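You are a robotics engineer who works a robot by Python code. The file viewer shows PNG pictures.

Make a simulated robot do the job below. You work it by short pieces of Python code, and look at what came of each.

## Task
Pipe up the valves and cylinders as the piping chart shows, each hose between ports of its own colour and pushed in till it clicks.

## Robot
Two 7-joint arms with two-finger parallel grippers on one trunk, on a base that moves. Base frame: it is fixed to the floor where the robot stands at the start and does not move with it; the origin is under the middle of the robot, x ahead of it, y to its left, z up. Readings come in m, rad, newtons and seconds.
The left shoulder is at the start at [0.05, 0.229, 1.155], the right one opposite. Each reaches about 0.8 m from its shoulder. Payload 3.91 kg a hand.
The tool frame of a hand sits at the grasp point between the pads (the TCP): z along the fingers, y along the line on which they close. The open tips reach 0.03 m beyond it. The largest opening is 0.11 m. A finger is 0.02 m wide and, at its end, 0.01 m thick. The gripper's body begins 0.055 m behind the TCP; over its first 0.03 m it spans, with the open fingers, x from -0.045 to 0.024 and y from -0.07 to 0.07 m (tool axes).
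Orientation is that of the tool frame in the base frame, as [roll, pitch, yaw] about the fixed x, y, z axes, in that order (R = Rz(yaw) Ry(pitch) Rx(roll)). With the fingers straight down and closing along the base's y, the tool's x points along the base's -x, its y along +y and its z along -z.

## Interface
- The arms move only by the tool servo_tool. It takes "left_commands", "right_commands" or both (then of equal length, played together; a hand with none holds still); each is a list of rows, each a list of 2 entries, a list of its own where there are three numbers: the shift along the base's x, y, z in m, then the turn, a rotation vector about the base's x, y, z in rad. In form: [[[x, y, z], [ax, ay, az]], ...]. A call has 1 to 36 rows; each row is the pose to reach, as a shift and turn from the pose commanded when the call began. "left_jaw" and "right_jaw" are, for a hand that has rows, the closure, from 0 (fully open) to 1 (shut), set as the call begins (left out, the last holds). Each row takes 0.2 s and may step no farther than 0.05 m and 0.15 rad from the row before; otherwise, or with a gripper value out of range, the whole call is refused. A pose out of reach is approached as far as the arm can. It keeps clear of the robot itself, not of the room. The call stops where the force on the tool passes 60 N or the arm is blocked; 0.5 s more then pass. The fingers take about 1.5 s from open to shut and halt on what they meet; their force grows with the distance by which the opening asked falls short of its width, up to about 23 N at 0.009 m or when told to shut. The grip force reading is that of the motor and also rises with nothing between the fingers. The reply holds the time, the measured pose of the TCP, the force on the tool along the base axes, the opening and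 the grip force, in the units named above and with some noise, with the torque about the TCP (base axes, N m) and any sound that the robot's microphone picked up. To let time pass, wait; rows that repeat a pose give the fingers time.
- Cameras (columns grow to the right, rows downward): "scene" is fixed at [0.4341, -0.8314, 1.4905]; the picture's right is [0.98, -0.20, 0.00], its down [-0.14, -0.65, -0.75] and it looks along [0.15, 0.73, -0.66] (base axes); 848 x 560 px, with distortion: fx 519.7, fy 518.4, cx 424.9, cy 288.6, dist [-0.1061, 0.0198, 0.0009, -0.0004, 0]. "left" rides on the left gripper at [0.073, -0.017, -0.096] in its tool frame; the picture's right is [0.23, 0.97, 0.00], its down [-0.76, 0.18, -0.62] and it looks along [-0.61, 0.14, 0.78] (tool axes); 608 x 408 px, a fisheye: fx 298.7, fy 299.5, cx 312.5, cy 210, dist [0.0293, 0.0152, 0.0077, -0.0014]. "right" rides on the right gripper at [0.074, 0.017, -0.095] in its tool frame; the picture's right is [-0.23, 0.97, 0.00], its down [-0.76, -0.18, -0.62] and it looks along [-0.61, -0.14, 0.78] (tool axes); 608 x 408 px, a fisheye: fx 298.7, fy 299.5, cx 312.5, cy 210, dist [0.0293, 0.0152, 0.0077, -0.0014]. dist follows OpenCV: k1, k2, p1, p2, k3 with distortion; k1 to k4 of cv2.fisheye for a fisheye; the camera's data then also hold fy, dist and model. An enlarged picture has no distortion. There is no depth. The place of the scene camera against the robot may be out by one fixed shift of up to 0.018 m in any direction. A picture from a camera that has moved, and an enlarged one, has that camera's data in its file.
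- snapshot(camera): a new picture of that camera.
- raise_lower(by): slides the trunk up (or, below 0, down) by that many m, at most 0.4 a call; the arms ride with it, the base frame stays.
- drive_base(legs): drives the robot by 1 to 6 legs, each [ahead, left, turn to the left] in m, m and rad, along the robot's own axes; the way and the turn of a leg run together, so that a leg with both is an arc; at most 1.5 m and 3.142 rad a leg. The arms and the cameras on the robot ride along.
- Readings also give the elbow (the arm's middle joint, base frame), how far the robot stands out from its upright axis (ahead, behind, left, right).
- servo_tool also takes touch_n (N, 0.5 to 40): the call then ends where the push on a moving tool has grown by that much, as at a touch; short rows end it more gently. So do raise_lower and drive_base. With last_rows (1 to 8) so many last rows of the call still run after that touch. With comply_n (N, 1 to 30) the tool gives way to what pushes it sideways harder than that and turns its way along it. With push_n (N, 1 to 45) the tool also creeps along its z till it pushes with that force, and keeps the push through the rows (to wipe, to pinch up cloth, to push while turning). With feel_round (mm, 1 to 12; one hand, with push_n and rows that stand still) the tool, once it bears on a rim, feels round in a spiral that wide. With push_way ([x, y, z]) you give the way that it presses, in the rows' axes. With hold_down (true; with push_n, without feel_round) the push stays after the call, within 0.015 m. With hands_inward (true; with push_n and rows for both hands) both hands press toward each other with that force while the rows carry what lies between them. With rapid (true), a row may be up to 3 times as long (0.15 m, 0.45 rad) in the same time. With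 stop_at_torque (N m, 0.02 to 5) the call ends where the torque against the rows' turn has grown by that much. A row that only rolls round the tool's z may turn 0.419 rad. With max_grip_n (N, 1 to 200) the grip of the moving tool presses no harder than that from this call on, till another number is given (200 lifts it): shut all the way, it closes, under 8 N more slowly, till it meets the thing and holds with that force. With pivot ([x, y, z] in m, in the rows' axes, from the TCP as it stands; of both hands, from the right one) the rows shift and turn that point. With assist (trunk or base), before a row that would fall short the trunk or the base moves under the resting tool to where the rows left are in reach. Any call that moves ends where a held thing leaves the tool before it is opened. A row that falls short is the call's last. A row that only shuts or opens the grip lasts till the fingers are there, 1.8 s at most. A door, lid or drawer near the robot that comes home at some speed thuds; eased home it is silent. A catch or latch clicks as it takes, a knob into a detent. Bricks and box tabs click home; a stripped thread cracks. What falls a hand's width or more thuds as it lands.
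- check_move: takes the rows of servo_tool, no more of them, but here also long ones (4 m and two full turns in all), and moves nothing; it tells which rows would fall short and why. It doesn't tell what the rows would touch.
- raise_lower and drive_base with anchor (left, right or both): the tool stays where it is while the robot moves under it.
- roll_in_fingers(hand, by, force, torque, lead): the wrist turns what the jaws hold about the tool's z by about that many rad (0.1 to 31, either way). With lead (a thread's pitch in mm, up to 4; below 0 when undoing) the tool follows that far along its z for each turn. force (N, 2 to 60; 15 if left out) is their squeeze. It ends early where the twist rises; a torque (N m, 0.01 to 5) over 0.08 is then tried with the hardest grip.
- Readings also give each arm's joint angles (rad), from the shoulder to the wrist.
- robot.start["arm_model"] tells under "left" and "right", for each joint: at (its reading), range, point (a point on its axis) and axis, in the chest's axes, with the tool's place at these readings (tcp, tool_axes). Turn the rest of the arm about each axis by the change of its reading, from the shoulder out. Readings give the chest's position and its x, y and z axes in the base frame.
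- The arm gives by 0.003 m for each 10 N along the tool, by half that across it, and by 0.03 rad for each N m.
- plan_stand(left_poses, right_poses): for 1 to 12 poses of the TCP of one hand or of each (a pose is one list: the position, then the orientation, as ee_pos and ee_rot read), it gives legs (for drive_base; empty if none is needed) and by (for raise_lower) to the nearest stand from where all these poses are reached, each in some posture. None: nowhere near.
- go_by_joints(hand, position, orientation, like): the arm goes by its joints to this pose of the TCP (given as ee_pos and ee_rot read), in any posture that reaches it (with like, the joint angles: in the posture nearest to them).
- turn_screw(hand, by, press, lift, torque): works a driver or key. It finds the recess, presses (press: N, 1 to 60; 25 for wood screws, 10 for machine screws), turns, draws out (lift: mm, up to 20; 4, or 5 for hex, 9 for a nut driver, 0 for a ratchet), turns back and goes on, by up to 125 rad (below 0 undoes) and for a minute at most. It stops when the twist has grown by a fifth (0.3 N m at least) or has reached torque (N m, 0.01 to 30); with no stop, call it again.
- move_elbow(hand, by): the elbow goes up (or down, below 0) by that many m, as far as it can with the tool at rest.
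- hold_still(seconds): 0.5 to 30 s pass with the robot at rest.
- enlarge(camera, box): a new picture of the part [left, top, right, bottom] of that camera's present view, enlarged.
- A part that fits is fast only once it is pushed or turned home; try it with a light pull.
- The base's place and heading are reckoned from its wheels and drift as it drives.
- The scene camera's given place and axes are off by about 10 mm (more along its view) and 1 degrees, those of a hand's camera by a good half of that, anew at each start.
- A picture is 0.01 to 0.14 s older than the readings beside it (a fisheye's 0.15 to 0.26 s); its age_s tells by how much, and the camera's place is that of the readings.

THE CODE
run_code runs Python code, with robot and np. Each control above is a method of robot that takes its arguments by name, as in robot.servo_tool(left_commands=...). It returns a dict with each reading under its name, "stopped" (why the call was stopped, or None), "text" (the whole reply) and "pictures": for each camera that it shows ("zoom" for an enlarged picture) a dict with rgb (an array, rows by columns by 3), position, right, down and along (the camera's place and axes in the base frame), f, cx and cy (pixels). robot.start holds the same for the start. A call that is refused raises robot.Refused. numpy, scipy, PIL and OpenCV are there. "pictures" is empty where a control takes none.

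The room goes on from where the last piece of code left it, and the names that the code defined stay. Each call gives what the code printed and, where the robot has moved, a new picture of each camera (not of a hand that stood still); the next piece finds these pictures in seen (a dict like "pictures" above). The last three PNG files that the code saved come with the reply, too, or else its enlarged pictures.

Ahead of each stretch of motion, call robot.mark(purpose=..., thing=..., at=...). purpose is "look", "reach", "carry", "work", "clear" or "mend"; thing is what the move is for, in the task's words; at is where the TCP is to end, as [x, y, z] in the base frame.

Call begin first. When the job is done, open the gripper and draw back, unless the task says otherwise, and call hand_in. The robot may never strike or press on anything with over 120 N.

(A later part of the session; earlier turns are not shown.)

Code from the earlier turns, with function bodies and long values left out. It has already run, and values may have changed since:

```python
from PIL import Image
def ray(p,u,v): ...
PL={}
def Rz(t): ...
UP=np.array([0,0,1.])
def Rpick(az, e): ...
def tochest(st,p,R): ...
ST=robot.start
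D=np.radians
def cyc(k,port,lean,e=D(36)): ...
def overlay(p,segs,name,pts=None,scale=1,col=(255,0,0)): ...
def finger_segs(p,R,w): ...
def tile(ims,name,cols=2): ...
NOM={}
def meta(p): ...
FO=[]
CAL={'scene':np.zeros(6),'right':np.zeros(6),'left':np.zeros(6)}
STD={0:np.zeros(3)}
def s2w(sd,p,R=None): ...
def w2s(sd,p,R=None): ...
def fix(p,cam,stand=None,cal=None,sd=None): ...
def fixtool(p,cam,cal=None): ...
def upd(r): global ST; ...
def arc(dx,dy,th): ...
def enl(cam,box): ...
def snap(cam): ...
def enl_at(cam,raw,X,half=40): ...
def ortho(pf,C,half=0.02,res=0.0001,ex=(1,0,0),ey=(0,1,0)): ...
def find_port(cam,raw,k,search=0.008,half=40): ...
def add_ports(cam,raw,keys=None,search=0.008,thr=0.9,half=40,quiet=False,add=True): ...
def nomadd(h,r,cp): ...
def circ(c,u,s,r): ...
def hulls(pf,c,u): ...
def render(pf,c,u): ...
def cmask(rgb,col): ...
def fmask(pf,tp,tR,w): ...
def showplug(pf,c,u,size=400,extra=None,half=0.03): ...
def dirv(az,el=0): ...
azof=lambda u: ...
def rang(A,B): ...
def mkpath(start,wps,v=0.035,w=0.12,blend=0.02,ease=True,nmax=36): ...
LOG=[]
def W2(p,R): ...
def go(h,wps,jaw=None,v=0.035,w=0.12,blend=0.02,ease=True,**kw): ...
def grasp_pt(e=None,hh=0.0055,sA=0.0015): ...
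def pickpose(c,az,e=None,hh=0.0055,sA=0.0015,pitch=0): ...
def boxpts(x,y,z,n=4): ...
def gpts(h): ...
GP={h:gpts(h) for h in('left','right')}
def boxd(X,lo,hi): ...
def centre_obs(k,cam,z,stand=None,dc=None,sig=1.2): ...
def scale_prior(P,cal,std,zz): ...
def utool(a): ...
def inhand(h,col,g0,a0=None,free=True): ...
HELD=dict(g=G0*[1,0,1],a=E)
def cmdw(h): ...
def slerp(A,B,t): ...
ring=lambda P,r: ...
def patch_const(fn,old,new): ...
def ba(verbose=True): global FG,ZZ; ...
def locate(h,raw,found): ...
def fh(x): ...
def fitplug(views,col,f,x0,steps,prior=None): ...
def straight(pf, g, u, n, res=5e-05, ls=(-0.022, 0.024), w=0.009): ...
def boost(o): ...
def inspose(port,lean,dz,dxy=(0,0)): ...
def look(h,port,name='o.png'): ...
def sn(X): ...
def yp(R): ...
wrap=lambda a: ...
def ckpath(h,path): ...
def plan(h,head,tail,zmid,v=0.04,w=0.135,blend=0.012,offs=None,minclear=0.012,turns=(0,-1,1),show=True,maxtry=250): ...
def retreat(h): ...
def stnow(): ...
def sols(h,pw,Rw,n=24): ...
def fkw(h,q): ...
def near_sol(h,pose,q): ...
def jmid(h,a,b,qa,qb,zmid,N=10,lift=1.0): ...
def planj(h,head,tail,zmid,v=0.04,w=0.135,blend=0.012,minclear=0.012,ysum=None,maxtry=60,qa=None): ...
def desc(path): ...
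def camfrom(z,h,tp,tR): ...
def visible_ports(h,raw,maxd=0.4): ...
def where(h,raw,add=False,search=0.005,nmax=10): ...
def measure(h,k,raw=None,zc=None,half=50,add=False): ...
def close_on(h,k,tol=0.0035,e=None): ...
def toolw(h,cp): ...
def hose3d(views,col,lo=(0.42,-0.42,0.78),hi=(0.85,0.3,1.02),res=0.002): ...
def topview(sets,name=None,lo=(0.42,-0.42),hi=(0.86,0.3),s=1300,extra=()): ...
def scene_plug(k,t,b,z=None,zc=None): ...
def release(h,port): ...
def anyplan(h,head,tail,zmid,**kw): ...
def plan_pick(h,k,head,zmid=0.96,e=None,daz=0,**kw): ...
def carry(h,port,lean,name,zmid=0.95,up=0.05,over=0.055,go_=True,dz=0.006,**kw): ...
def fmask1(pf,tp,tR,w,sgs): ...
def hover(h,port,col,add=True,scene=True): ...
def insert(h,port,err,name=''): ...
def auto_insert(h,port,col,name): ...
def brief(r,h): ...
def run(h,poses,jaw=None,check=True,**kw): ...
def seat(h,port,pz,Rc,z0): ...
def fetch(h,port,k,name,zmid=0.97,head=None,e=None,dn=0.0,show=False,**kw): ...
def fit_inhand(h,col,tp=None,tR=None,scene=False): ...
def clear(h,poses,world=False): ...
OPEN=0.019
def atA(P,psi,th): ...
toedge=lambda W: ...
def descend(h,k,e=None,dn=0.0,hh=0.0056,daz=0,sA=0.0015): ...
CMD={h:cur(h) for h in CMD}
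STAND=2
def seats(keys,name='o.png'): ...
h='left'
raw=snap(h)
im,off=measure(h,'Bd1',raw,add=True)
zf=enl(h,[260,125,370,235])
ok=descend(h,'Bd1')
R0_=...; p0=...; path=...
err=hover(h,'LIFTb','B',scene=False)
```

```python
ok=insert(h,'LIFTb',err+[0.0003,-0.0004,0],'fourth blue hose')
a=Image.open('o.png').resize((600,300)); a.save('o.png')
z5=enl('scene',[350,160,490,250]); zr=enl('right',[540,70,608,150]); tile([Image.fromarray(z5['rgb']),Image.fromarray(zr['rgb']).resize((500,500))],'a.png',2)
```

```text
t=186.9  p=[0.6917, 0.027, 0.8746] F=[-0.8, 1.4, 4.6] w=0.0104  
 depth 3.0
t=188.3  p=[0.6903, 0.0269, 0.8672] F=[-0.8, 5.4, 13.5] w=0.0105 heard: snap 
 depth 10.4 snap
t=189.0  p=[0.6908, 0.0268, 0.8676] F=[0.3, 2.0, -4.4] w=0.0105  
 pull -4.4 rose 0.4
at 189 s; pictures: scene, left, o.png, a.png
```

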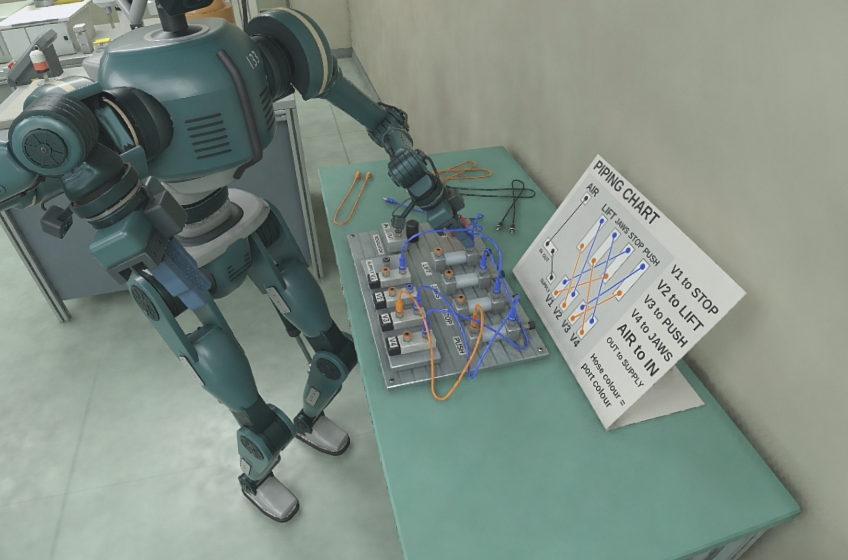

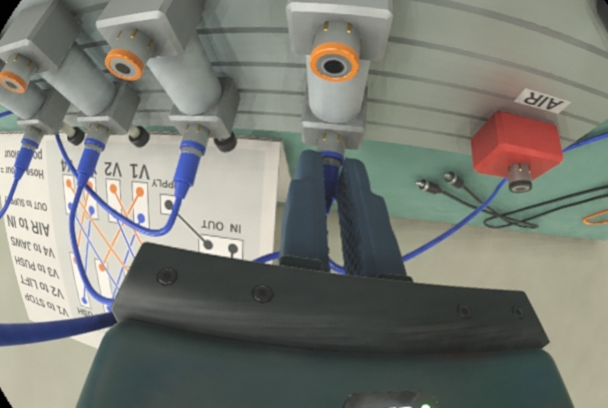

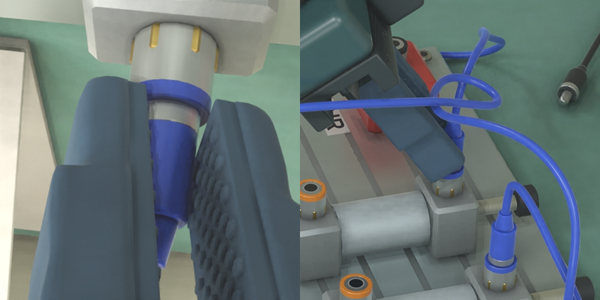

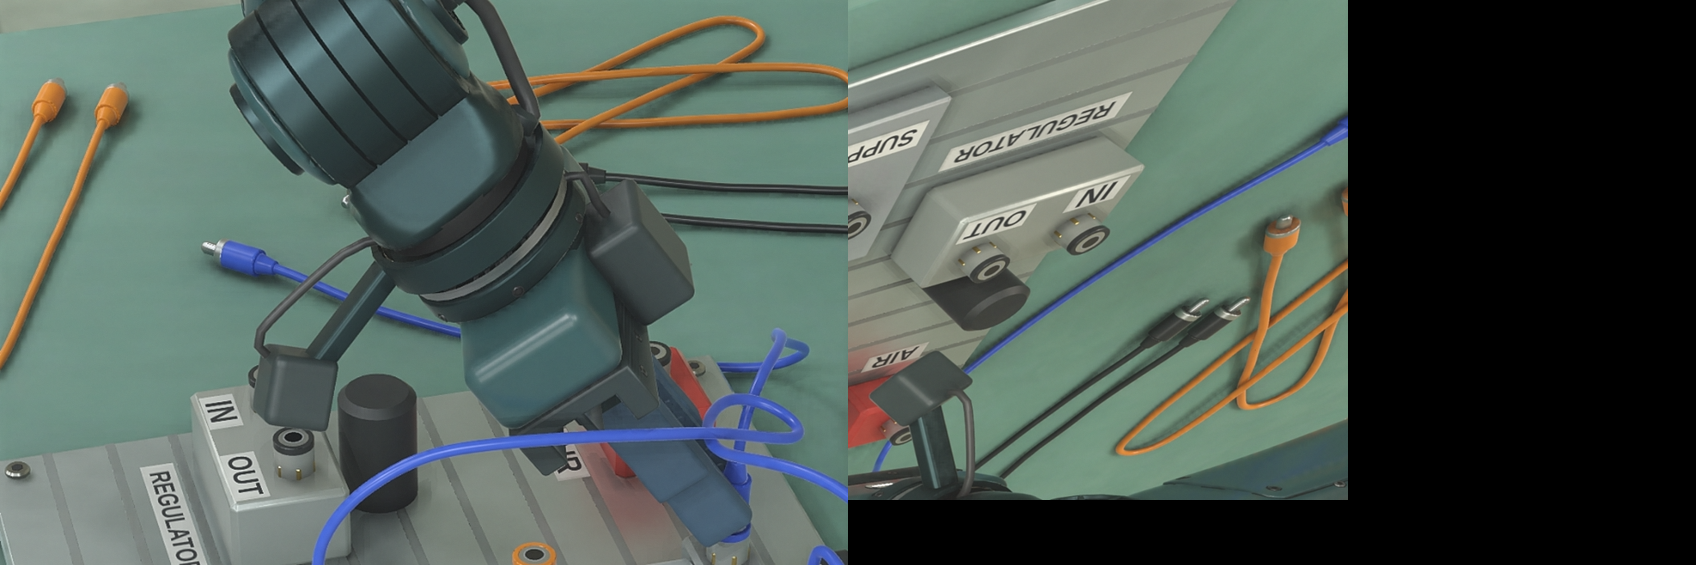

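```python
scene_plug('Bd2',(203,246),(276,268),z5)
hd=retreat(h); hd[-1]=(hd[-1][0]+[0,0.012,0],hd[-1][1])
ok=fetch(h,'LIFTb','Bd2','fourth blue hose, second plug',zmid=0.93,head=hd,show=True)
zs=enl('scene',[380,195,560,330]); zr=enl('right',[440,85,560,205])
X=hose3d([fix(zs,'scene'),fix(zr,'right')],'B',lo=(0.5,-0.2,0.865),hi=(0.85,0.2,1.0),res=0.0015)
tile([Image.fromarray(zs['rgb']).resize((675,450)),Image.fromarray(zr['rgb']).resize((450,450))],'a.png',2)
```

```text
Bd2 [0.5827 0.32   0.7859] 137.1 277
at pick {'chart': 0.2057, 'table': 0.0218, 'panel': 0.0357, 'plugs': 0.0626}
planj 0 0.61 [ 0.65  1.49 -1.34  1.94  1.66 -1.81  0.45] 0.3 19 {'chart': 0.1842, 'table': 0.0518, 'panel': 0.0535, 'plugs': 0.0453}
[0.686 0.028 0.881] [170. 126.] ytilt -0.0
[0.669 0.049 0.93 ] [168. 124.] ytilt 2.0
[0.661 0.076 0.934] [160. 115.] ytilt 11.0
[0.652 0.108 0.936] [151. 103.] ytilt 17.0
[0.643 0.143 0.934] [141.  89.] ytilt 20.0
[0.633 0.183 0.928] [134.  72.] ytilt 20.0
[0.622 0.225 0.917] [130.  58.] ytilt 15.0
[0.609 0.268 0.9  ] [131.  46.] ytilt 8.0
[0.596 0.309 0.873] [137.  37.] ytilt 0.0
[0.595 0.311 0.836] [138.  36.] ytilt 0.0
t=189.7  p=[0.6927, 0.0262, 0.8672] F=[0.9, -0.5, -0.2] w=0.0186  
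t=193.9  p=[0.5953, 0.3116, 0.8366] F=[1.1, -0.4, -0.5] w=0.0186  q=[0.326, 1.391, -1.061, 1.843, 1.576, -1.792, 0.435]
 locate 1 shift [ 1.6895 -3.0349  1.5294 -0.5631  0.1048  0.7636] cost 4.2
Bd2 at [0.5827 0.3172 0.7859] az 137.3 moved [-0.  -2.8  0. ] score 47 tool-cmd [ 0.8 -3.1  2.2] in tool [-31.8  -0.2  45.2]
t=196.1 STOP p=[0.596, 0.31, 0.8051] F=[0.2, -0.2, 0.3] w=0.0186 stopped in row 6 (left hand): the force on the tool changed by as much as was asked; the c 
Bd2 at [0.5819 0.3215 0.7859] az 137.4 moved [-0.8  4.3  0. ] score 281 tool-cmd [ 0.8 -0.7  0.3] in tool [-4.   1.5 27.9]
 h 6.0 sA -1.5 y 1.5 yaw -0.2
t=196.6  p=[0.596, 0.31, 0.8051] F=[0.1, 0.4, -1.2] w=0.0108  
 in hand: ds,dh,dy mm [-0.4 -0.1 -0.4] pitch,yaw deg [0.3 0.2] score 111
at 197 s; pictures: scene, left, o.png, a.png
```

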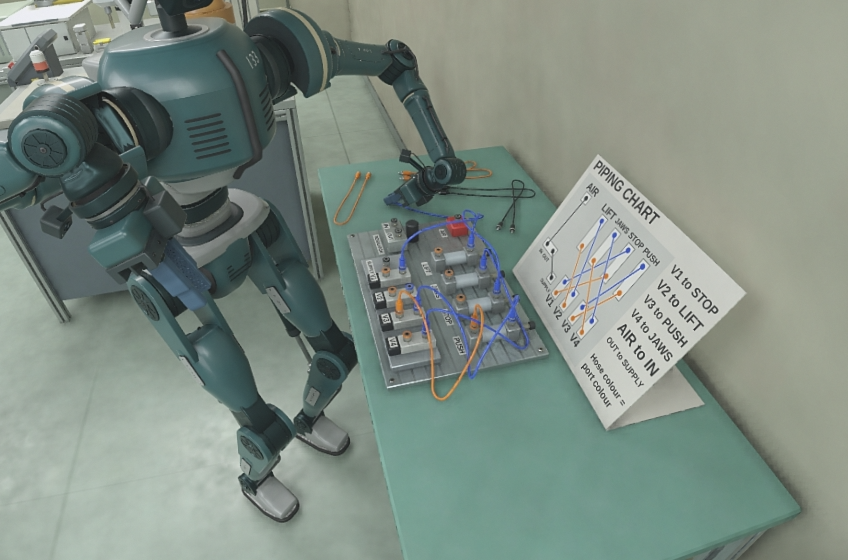

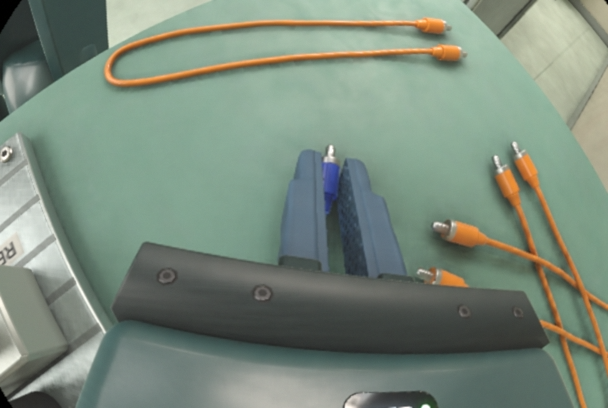

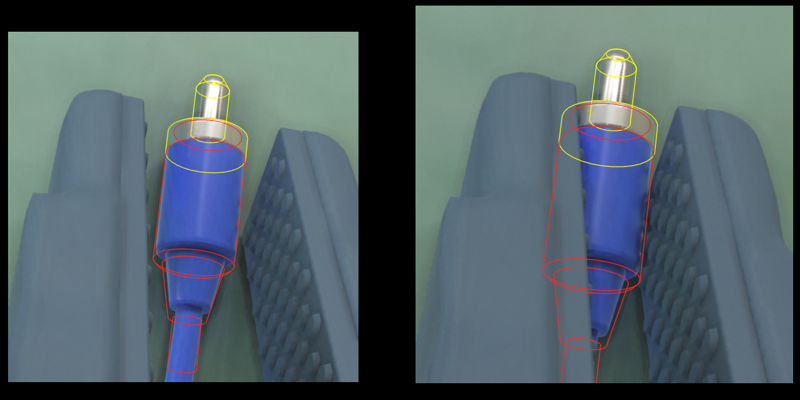

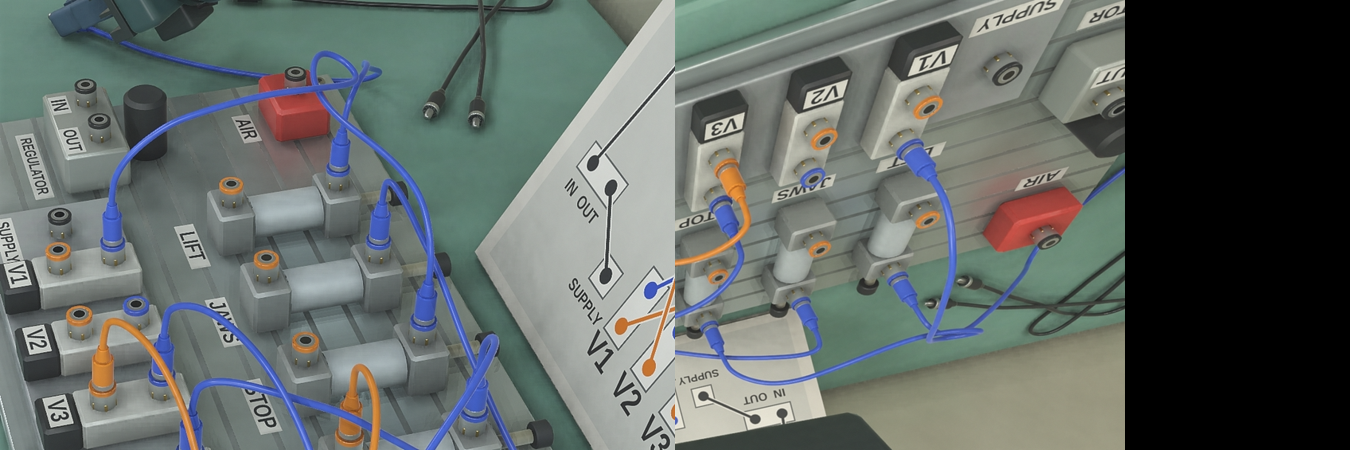

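```python
ba(False); print(CAL['left'],STD[2],NOM['left'][0])
p0,R0_=cmdw(h)
for lean in(165,175):
    pi_,Ri=inspose('V2b',lean,0.0065); path=anyplan(h,[(p0+0.02*UP,R0_),(p0+0.06*UP,R0_)],[(pi_+[0,0.03,0.125],Ri),(pi_+0.07*UP,Ri),(pi_,Ri)],1.0,v=0.038)
    if path: break
desc(path)
robot.mark(purpose='carry',thing='fourth blue hose to V2',at=list(map(float,path[-1][0]))); r=run(h,path)
err=hover(h,'V2b','B',scene=False)
```

```text
[-0.0076 -0.0005 -0.0068 -0.0046  0.001   0.0095] [-0.002  -0.004  -0.0081] [ 0.073  -0.0183 -0.0959]
no plan: 
plan 0 0.65 (np.float64(28.0), 0.5, 0.5, (0, -0.06)) 21 {'chart': 0.2073, 'table': 0.0331, 'panel': 0.0418, 'plugs': 0.0634}
[0.595 0.311 0.817] [138.  36.] ytilt 0.0
[0.594 0.297 0.873] [138.  38.] ytilt 0.0
[0.588 0.236 0.912] [141.  48.] ytilt 0.0
[0.581 0.173 0.949] [145.  59.] ytilt 0.0
[0.572 0.109 0.982] [149.  72.] ytilt 0.0
[0.563 0.05  1.007] [153.  86.] ytilt 0.0
[0.554 0.004 1.02 ] [158. 100.] ytilt 0.0
[ 0.545 -0.031  1.02 ] [162. 115.] ytilt 0.0
[ 0.538 -0.062  0.993] [165. 126.] ytilt 0.0
[ 0.538 -0.081  0.924] [165. 126.] ytilt -0.0
[ 0.538 -0.081  0.888] [165. 126.] ytilt -0.0
t=201.2  p=[0.5382, -0.0828, 0.8871] F=[0.2, 0.2, -0.5] w=0.0108  q=[1.428, 0.34, -2.019, 2.159, 0.752, -1.721, 2.433]
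 locate 6 shift [ 0.6189  0.2703 -0.1642 -0.5831  1.1405  0.597 ] cost 1.5
 in hand: ds,dh,dy mm [-0.6 -0.1 -0.4] pitch,yaw deg [0.4 0.5] score 106
 tip-port mm [ 0.4 -1.4  6.9] axis [-0.009  0.002 -1.   ] port seen True tool-cmd [ 0.5 -1.4 -0.1]
at 201 s; pictures: scene, left, h.png
```

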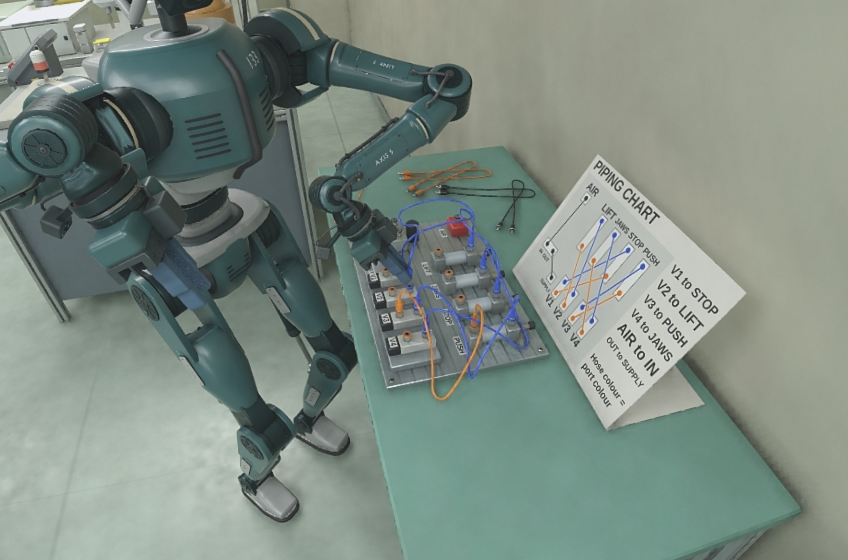

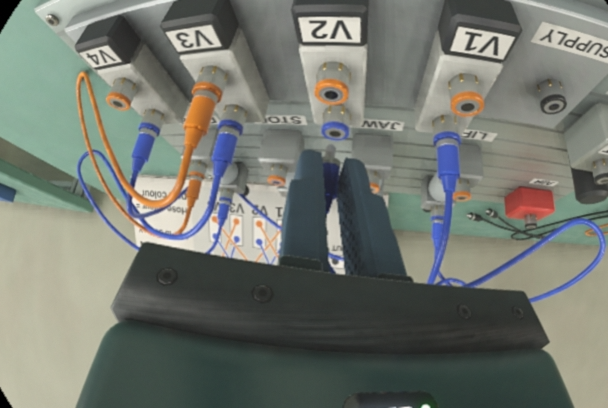

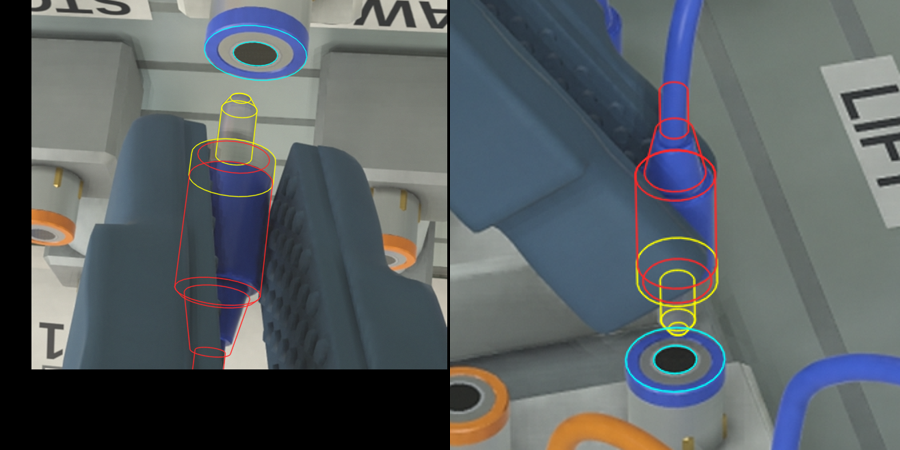

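```python
ok=insert(h,'V2b',err,'fourth blue hose')
a=Image.open('o.png').resize((600,300)); a.save('o.png')
def canopy(name='a.png',cols='B',zlo=0.872):
    zs=enl('scene',[360,165,560,340]); zr=enl('right',[420,60,590,215]); S=[]
    for c_ in cols: S.append(hose3d([fix(zs,'scene'),fix(zr,'right')],c_,lo=(0.45,-0.2,zlo),hi=(0.82,0.3,0.98),res=0.002))
    im=topview(S,hi=(0.8,0.3),lo=(0.46,-0.25),s=1250); T=Image.new('RGB',(640+im.width,430)); T.paste(Image.fromarray(zs['rgb']).resize((640,427)),(0,0)); T.paste(im,(640,0)); T.save(name)
canopy()
```

```text
t=202.4  p=[0.5386, -0.0809, 0.8787] F=[0.6, 0.1, 3.8] w=0.0105  
 depth 1.9
t=203.9  p=[0.5386, -0.0809, 0.8707] F=[2.2, 3.4, 17.6] w=0.0105 heard: snap 
 depth 9.9 snap
t=204.5  p=[0.5386, -0.0803, 0.8715] F=[4.2, -2.0, -6.0] w=0.0105  
 pull -6.0 rose 0.8
at 204 s; pictures: scene, left, o.png, a.png
```

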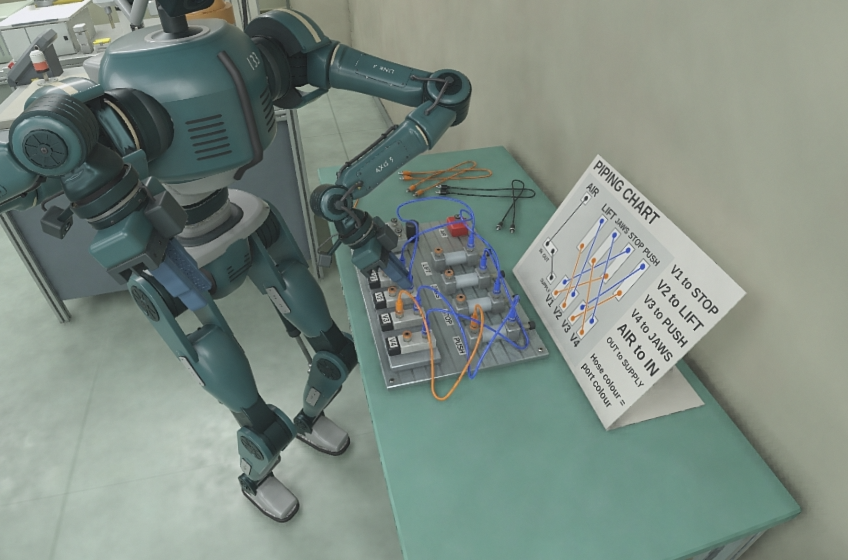

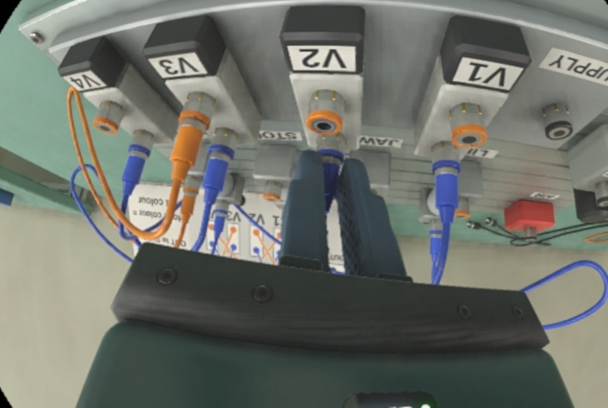

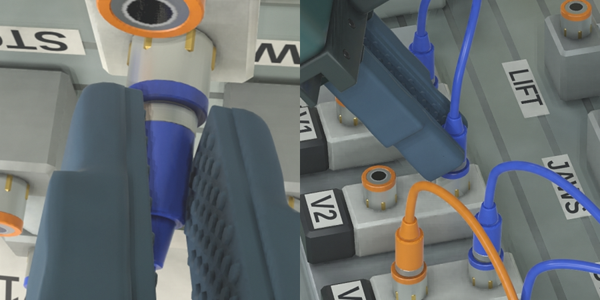

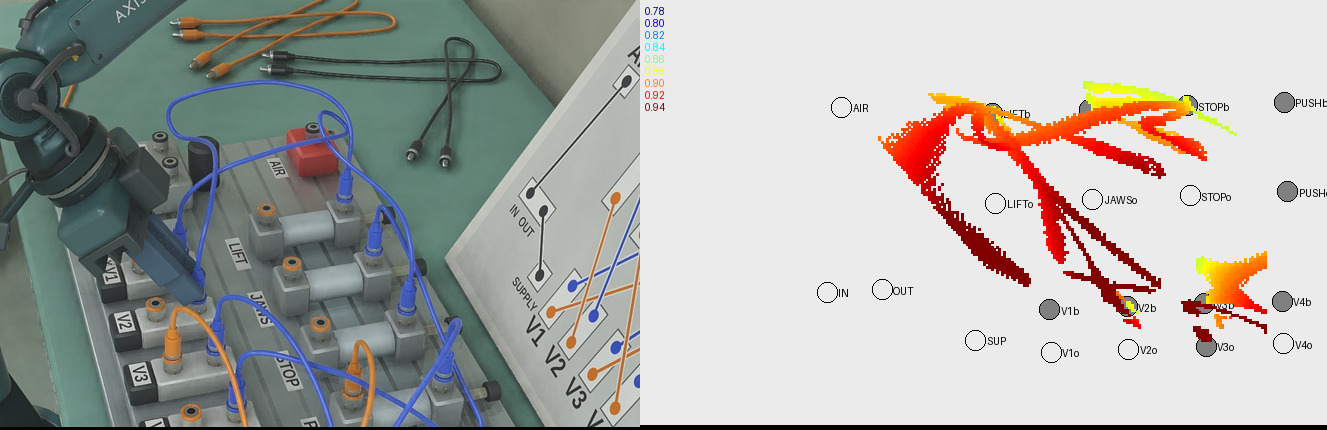

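```python
WIDE=0.028
def descend(h,k,e=None,dn=0.0,hh=0.0055,daz=0,sA=0.001):
    raw=snap(h); nomadd(h,ST,raw); c0=PL[k][0].copy(); im,off=measure(h,k,raw); c,u=PL[k]
    if np.linalg.norm(c-c0)>0.008: im.save('o.png'); print('MOVED MUCH'); return False
    p,R=pickpose(c,azof(u)+daz,e=e,hh=hh,sA=sA,pitch=np.arcsin(u[2])); p=p+dn*np.cross(UP,u)-off*[0.6,0.6,0.35]
    r=go(h,[(p+min(0.016,0.75*(cmdw(h)[0][2]-p[2]))*UP,R),(p,R)],v=0.008,blend=0.003,touch_n=4,jaw=OPEN if ST[h+'_width']>OPEN+0.003 else None)
    if r['stopped'] and cmdw(h)[0][2]-p[2]>0.0035: measure(h,k)[0].save('o.png'); print('STOPPED EARLY',(cmdw(h)[0]-p)*1e3); return False
    return close_on(h,k,e=e)
def release(h,port,w=None):
    robot.mark(purpose='clear',thing='hose at '+port,at=list(map(float,CMD[h][0]-0.04*CMD[h][1][:,2])))
    pc,Rc=CMD[h]; return run(h,[(pc-0.0025*UP,Rc)]*2,jaw=w or WIDE,check=False)
def where(h,raw,add=False,search=0.005,nmax=10):
    f=add_ports(h,raw,keys=visible_ports(h,raw)[:nmax] or ['V1o'],search=search,thr=0.9,half=45,quiet=True,add=add)
    if len(f)<2 and not add: f={}
    tp,tR=locate(h,raw,f); return tp,tR,f
hd=retreat(h); hd.append((hd[-1][0]+[-0.01,0.0,0.06],hd[-1][1]))
path=plan_pick(h,'Od1',hd,1.04); desc(path)
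HELD_=dict(HELD); p0,R0_=cmdw(h)
for lean in(150,165,180,195):
    ps=inspose('V1o',lean,-0.012); print(lean,ckpath(h,[W2(p0+0.06*UP,R0_),W2(ps[0]+0.12*UP,ps[1]),W2(*ps)])[:150])
Image.new('RGB',(8,8)).save('o.png')
```

```text
at pick {'chart': 0.3447, 'table': 0.0218, 'panel': 0.1386, 'plugs': 0.1742}
planj 0 0.94 [-0.82  1.13  0.56  1.33  2.02 -1.88  0.82] 0.3 25 {'chart': 0.2444, 'table': 0.0518, 'panel': 0.0889, 'plugs': 0.0647}
[ 0.532 -0.079  0.885] [165. 126.] ytilt -0.0
[ 0.515 -0.075  0.948] [165. 126.] ytilt 0.0
[ 0.512 -0.062  1.004] [167. 118.] ytilt 1.0
[ 0.52  -0.035  1.024] [169. 104.] ytilt 4.0
[ 0.532 -0.006  1.038] [171.  89.] ytilt 6.0
[0.546 0.026 1.046] [174.  74.] ytilt 7.0
[0.563 0.065 1.047] [177.  60.] ytilt 8.0
[0.584 0.114 1.037] [183.  47.] ytilt 9.0
[0.608 0.178 1.013] [192.  36.] ytilt 9.0
[0.632 0.243 0.977] [202.  32.] ytilt 8.0
[0.654 0.302 0.931] [209.  33.] ytilt 5.0
[0.676 0.352 0.875] [213.  36.] ytilt 0.0
[0.677 0.355 0.836] [214.  36.] ytilt 0.0
150 left hand would fall short: row 2, 3 (row 2: joint 4 at its end (1 is at the shoulder); short by 0.028 m and 0.07 rad; another posture of the arm reac
165 every row is in reach
180 every row is in reach
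195 every row is in reach
at 204 s; pictures: scene, o.png
```

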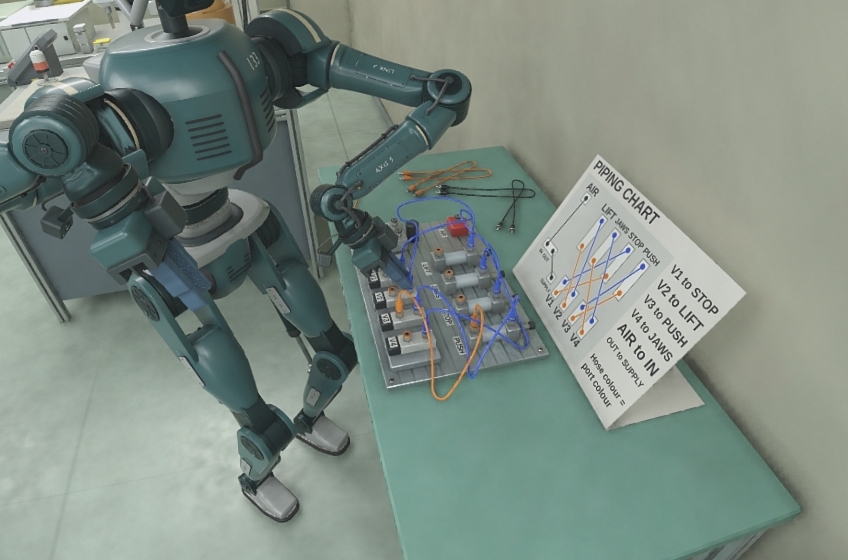

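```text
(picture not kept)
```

```python
release(h,'V2b'); robot.mark(purpose='reach',thing='second orange hose, first plug',at=list(map(float,path[-1][0]-0.03*UP))); r=run(h,path)
ok=descend(h,'Od1')
if ok:
    p0,R0_=cmdw(h); u=PL['Od1'][1]
    for lean in(180,190,170):
        pi_,Ri=inspose('V1o',lean,0.0065); path=anyplan(h,[(p0+0.015*UP,R0_),(p0+0.04*UP+[-0.02,-0.05,0],R0_)],[(pi_+[0.005,0.012,0.10],Ri),(pi_+0.05*UP,Ri),(pi_,Ri)],0.97,v=0.035)
        if path: break
    desc(path)
```

```text
t=205.0  p=[0.5369, -0.0824, 0.8721] F=[-0.3, 0.4, 0.4] w=0.0284  
t=210.5  p=[0.6764, 0.3587, 0.8362] F=[0.8, 0.1, -0.3] w=0.0284 the trunk leant on something, up to 4 N q=[0.874, 1.567, -1.868, 1.203, 2.63, -1.496, 0.417]
Od1 at [0.6641 0.3432 0.7859] az -147.2 moved [0.1 1.8 0. ] score 270 tool-cmd [-0.5  2.5  0.1] in tool [-30.7  -0.9  43.2]
t=212.3  p=[0.6783, 0.3562, 0.808] F=[-0.1, 0.1, 0.8] w=0.0186  
Od1 at [0.6651 0.3418 0.7859] az -148.1 moved [ 1.  -1.4  0. ] score 238 tool-cmd [ 0.3 -0.4  2. ] in tool [-7.9  0.2 26.8]
 h 3.5 sA 1.7 y 0.2 yaw 0.8
t=212.9  p=[0.6782, 0.356, 0.808] F=[0.2, -0.4, -0.5] w=0.0107  
 in hand: ds,dh,dy mm [ 0.2 -0.   0. ] pitch,yaw deg [0.3 0.6] score 90
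no plan: 
plan 0 0.65 (np.float64(-33.0), 0.5, 0.5, (0, -0.06)) 21 {'chart': 0.2386, 'table': 0.0325, 'panel': 0.0932, 'plugs': 0.0934}
[0.677 0.353 0.817] [213.  36.] ytilt -0.0
[0.659 0.308 0.845] [213.  36.] ytilt -0.0
[0.643 0.252 0.88 ] [210.  45.] ytilt -0.0
[0.625 0.195 0.913] [206.  56.] ytilt -0.0
[0.604 0.139 0.944] [202.  68.] ytilt -0.0
[0.58  0.084 0.971] [197.  82.] ytilt -0.0
[0.555 0.04  0.986] [191.  96.] ytilt -0.0
[0.531 0.009 0.991] [186. 110.] ytilt -0.0
[ 0.506 -0.012  0.984] [181. 124.] ytilt -0.0
[ 0.498 -0.026  0.918] [180. 126.] ytilt 0.0
[ 0.498 -0.026  0.884] [180. 126.] ytilt 0.0
at 213 s; pictures: scene, left, o.png
```

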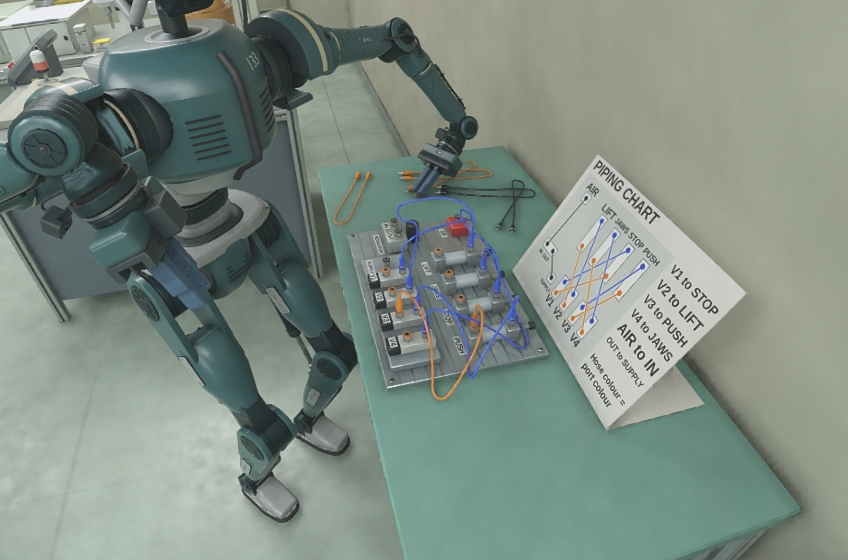

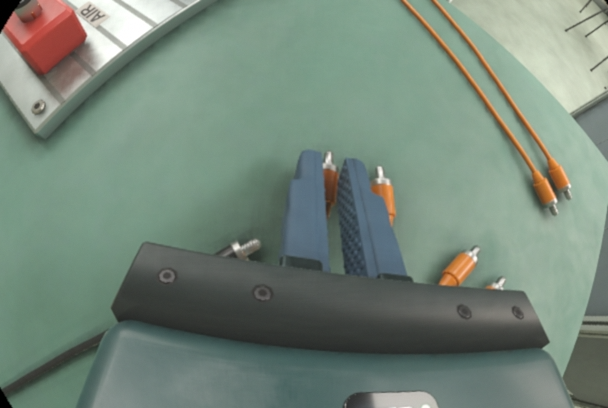

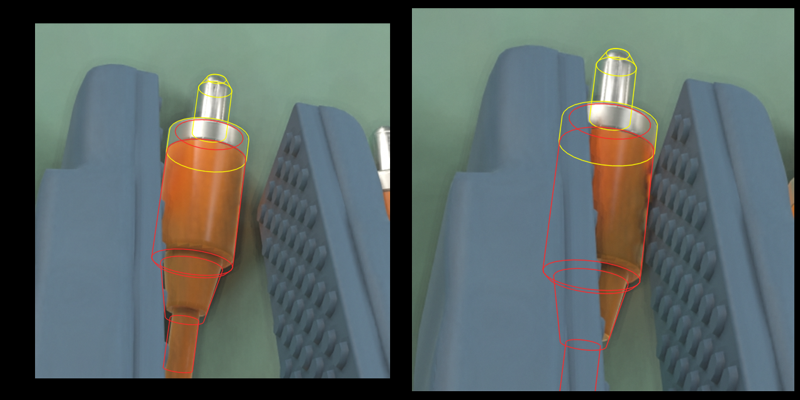

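```python
for r_ in LOG[-4:-1]: print(r_['chest position'],r_['stands out'],r_['left_elbow'],[l for l in r_['text'].split('\n') if 'trunk' in l])
hd=[(p0+0.015*UP,R0_),(p0+0.06*UP+[-0.01,-0.05,0],R0_),(np.array([0.64,0.2,0.975]),Rpick(D(207),D(55)))]
pi_,Ri=inspose('V1o',185,0.0065); path=anyplan(h,hd,[(pi_+[0.012,0.012,0.105],Ri),(pi_+0.05*UP,Ri),(pi_,Ri)],1.01,v=0.035); desc(path)
zs=enl('scene',[130,0,430,200]); Image.fromarray(zs['rgb']).save('o.png')
```

```text
[0.2031, 0.0908, 1.1945] [0.41, 0.295, 0.377, 0.599] [0.668, 0.0934, 1.1397] ['trunk travel left (down, up): [-0.416, 0.087]']
[0.2037, 0.0904, 1.1934] [0.383, 0.295, 0.721, 0.599] [0.6118, 0.4487, 1.1802] ['the trunk leant on something, up to 4 N', 'trunk travel left (down, up): [-0.416, 0.087]']
[0.2039, 0.0904, 1.1934] [0.384, 0.295, 0.72, 0.599] [0.623, 0.4347, 1.1551] ['trunk travel left (down, up): [-0.414, 0.089]']
no plan: 
plan 2 0.46 (np.float64(-22.0), 0.25, 0.3, (0, 0)) 22 {'chart': 0.2598, 'table': 0.0331, 'panel': 0.0916, 'plugs': 0.0911}
[0.677 0.353 0.817] [213.  36.] ytilt -0.0
[0.67  0.314 0.859] [213.  36.] ytilt -0.0
[0.657 0.266 0.908] [211.  43.] ytilt -0.0
[0.644 0.219 0.959] [208.  52.] ytilt -0.0
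[0.617 0.166 0.993] [206.  62.] ytilt -0.0
[0.583 0.108 1.008] [203.  74.] ytilt -0.0
[0.559 0.068 1.01 ] [198.  88.] ytilt -0.0
[0.54  0.035 1.006] [193. 103.] ytilt -0.0
[0.521 0.003 0.996] [188. 118.] ytilt -0.0
[ 0.502 -0.023  0.954] [185. 126.] ytilt -0.0
[ 0.498 -0.028  0.896] [185. 126.] ytilt 0.0
at 213 s; pictures: scene, o.png
```

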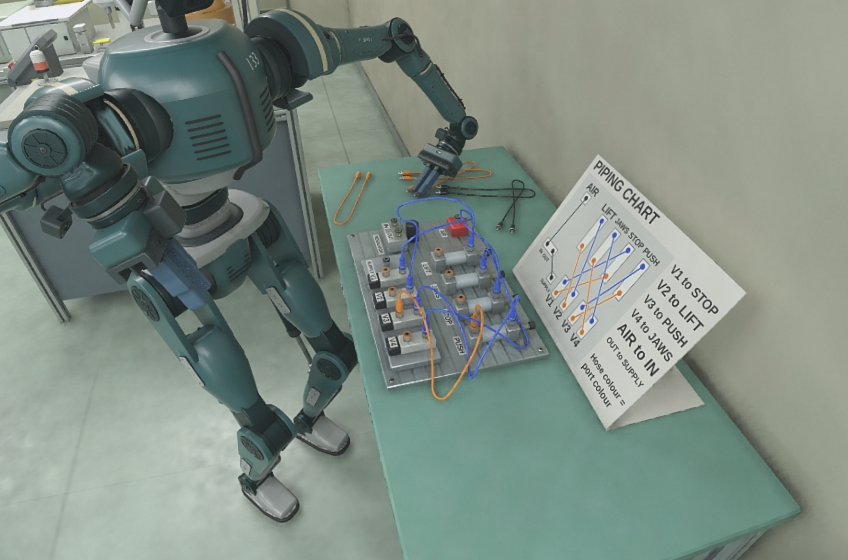

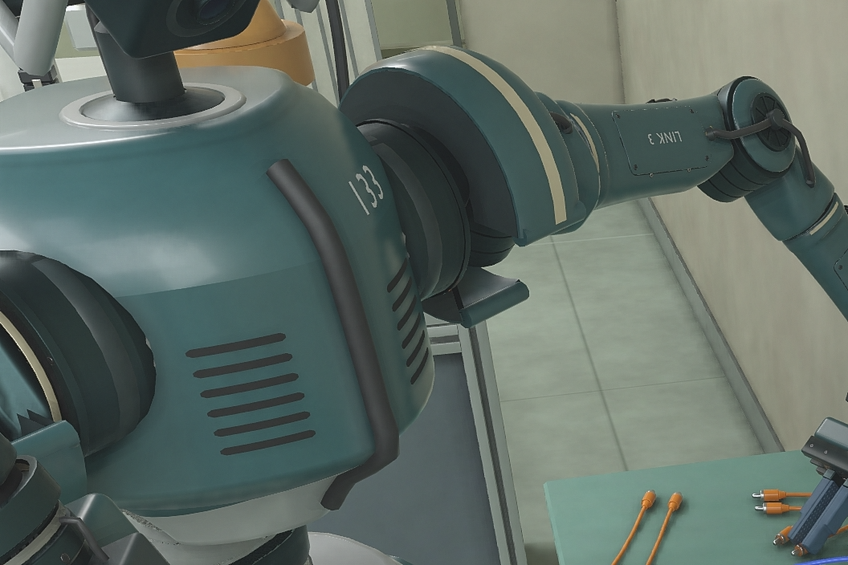

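```python
st=stnow(); pf=fix(zs,'scene'); Cw,Bw=s2w(STD[STAND],np.array([st[0],st[1],st[3]]),Rz(st[2]))
def onchest(u_,v_,y=0):
    o,d=ray(pf,u_,v_); o=Bw.T@(o-Cw); d=Bw.T@d; return o+d*(y-o[1])/d[1]
for uv in[(282,165),(325,230),(355,330),(383,455),(335,500)]: print(uv,onchest(*uv))
print('left corner',onchest(435,380,0.12),onchest(435,380,0.09),onchest(410,240,0.12))
_clear=clear
def clear(h,poses,world=False):
    o=_clear(h,poses,world); st=stnow(); m=9
    for p,R in poses:
        if world: p,R=W2(p,R)
        pc,Rc=tochest(st,p,R); X=pc+GP[h]@Rc.T
        m=min(m,boxd(X,(0,-0.012,-0.19),(0.175,0.012,0.09)).min(),boxd(X,(-0.1,-0.12,-0.19),(0.12,0.12,0.09)).min()-0.03)
    o['chest']=round(float(m),4); return o
print(clear(h,path))
for lean in(165,175,185,195): print(lean,[clear(h,[inspose('V1o',lean,dz)],True)['chest'] for dz in(0,0.05,0.1)])
print(clear(h,[(np.array([0.512,-0.062,1.004]),Rpick(D(167),D(118))),(np.array([0.51,-0.072,0.98]),Rpick(D(165),D(126)))]))
Image.new('RGB',(8,8)).save('o.png')
```

```text
(282, 165) [0.1278 0.     0.0784]
(325, 230) [0.1504 0.     0.0466]
(355, 330) [ 0.1556  0.     -0.0105]
(383, 455) [ 0.1541  0.     -0.092 ]
(335, 500) [ 0.0958  0.     -0.1395]
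left corner [ 0.0855  0.12   -0.1021] [ 0.1178  0.09   -0.0839] [ 0.0887  0.12   -0.0032]
{'chart': 0.2598, 'table': 0.0331, 'panel': 0.0916, 'plugs': 0.0911, 'chest': -0.0008}
165 [-0.0104, -0.0104, -0.0104]
175 [-0.0012, -0.0012, -0.0012]
185 [-0.0008, -0.0008, -0.0008]
195 [0.0162, 0.0162, 0.0162]
{'chart': 0.3764, 'table': 0.2214, 'panel': 0.1837, 'plugs': 0.156, 'chest': 0.0119}
at 213 s; pictures: o.png
```

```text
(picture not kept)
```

```python
pi_,Ri=inspose('V1o',202,0.0065); path=anyplan(h,hd,[(pi_+[0.015,0.012,0.105],Ri),(pi_+0.05*UP,Ri),(pi_,Ri)],1.01,v=0.035)
robot.mark(purpose='carry',thing='second orange hose to V1',at=list(map(float,path[-1][0]))); r=run(h,path)
err=hover(h,'V1o','O',scene=False)
```

```text
no plan: {'chart': 0.1582, 'table': 0.033, 'panel': 0.0883, 'plugs': 0.0705, 'chest': 0.0087}
no plan: left hand would fall short: row 19, 20, 21, 22, 23 (row 19: joint 6, 7 at its end (1 is at the shoulder); short by 0.011 m and 0.035 rad; the last pose is in reach with the trunk moved by -0.05 m; with assist the robot looks for a place from which the rows are in reach)
Traceback (most recent call last):
  File "code104", line 3, in <module>
    robot.mark(purpose='carry',thing='second orange hose to V1',at=list(map(float,path[-1][0]))); r=run(h,path)
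                                                                                  ~~~~^^^^
TypeError: 'NoneType' object is not subscriptable
at 213 s; pictures: scene
```

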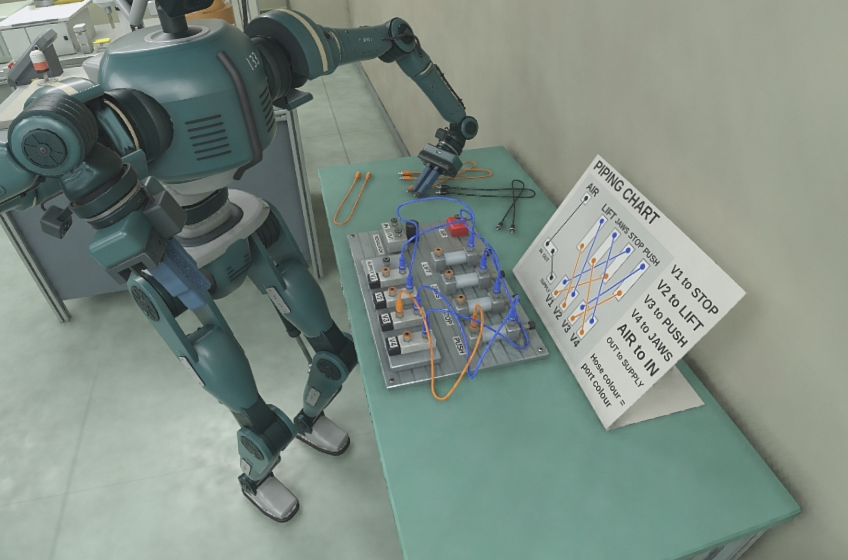

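```python
def clear(h,poses,world=False):
    o=_clear(h,poses,world); st=stnow(); m=9
    for p,R in poses:
        if world: p,R=W2(p,R)
        pc,Rc=tochest(st,p,R); X=pc+GP[h]@Rc.T
        m=min(m,boxd(X,(0,-0.008,-0.11),(0.165,0.008,0.07)).min(),boxd(X,(-0.1,-0.09,-0.11),(0.1,0.09,0.07)).min()-0.035)
    o['chest']=round(float(m),4); return o
for lean in(197,193,189):
    pi_,Ri=inspose('V1o',lean,0.0065); mid=[(np.array([0.583,0.108,1.008]),Rpick(D(203),D(74))),(np.array([0.54,0.035,1.006]),Rpick(D(198),D(103)))]
    pth=mkpath(CMD[h],[W2(*x) for x in hd+mid+[(pi_+[0.015,0.012,0.105],Ri),(pi_+0.05*UP,Ri),(pi_,Ri),(pi_-0.025*UP,Ri)]],v=0.035,w=0.135,blend=0.012)
    print(lean,clear(h,pth)['chest'],ckpath(h,pth)[:130])
Image.new('RGB',(8,8)).save('o.png')
```

```text
197 0.0309 left hand would fall short: row 19 (row 19: joint 6, 7 at its end (1 is at the shoulder); short by 0.012 m and 0.017 rad; another 
193 0.0217 every row is in reach
189 0.0131 every row is in reach
at 213 s; pictures: scene, o.png
```

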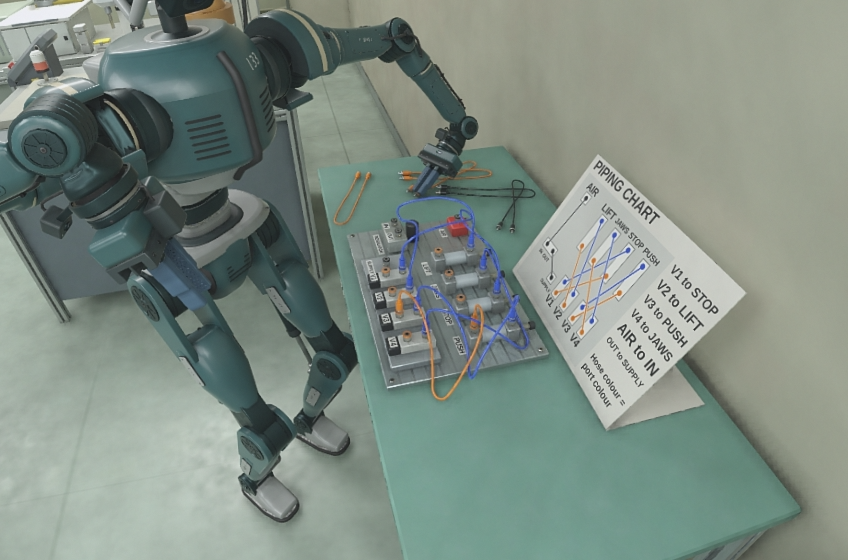

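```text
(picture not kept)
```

```python
pi_,Ri=inspose('V1o',191,0.0065)
path=mkpath(CMD[h],[W2(*x) for x in hd+mid+[(pi_+[0.015,0.012,0.105],Ri),(pi_+0.05*UP,Ri),(pi_,Ri)]],v=0.035,w=0.135,blend=0.012)
robot.mark(purpose='carry',thing='second orange hose to V1',at=list(map(float,path[-1][0]))); r=run(h,path)
err=hover(h,'V1o','O',scene=False)
```

```text
t=215.4 STOP p=[0.6253, 0.1844, 0.9832] F=[0.1, -0.5, -0.5] w=0.0 heard: thud stopped in row 10 (left hand): the held thing left the tool; the commanded pose is now the q=[1.068, 1.791, -1.295, 2.175, 2.077, -1.347, 1.473]
 locate 7 shift [-1.035  -6.2321  0.6885 12.7519 -2.8765 -5.461 ] cost 28.3
 in hand: ds,dh,dy mm [0. 0. 0.] pitch,yaw deg [0. 0.] score 0
 tip-port mm [ 83.2 191.5 108.9] axis [-0.822 -0.392 -0.413] port seen False tool-cmd [-1.2 -7.   1.6]
at 215 s; pictures: scene, left, h.png
```

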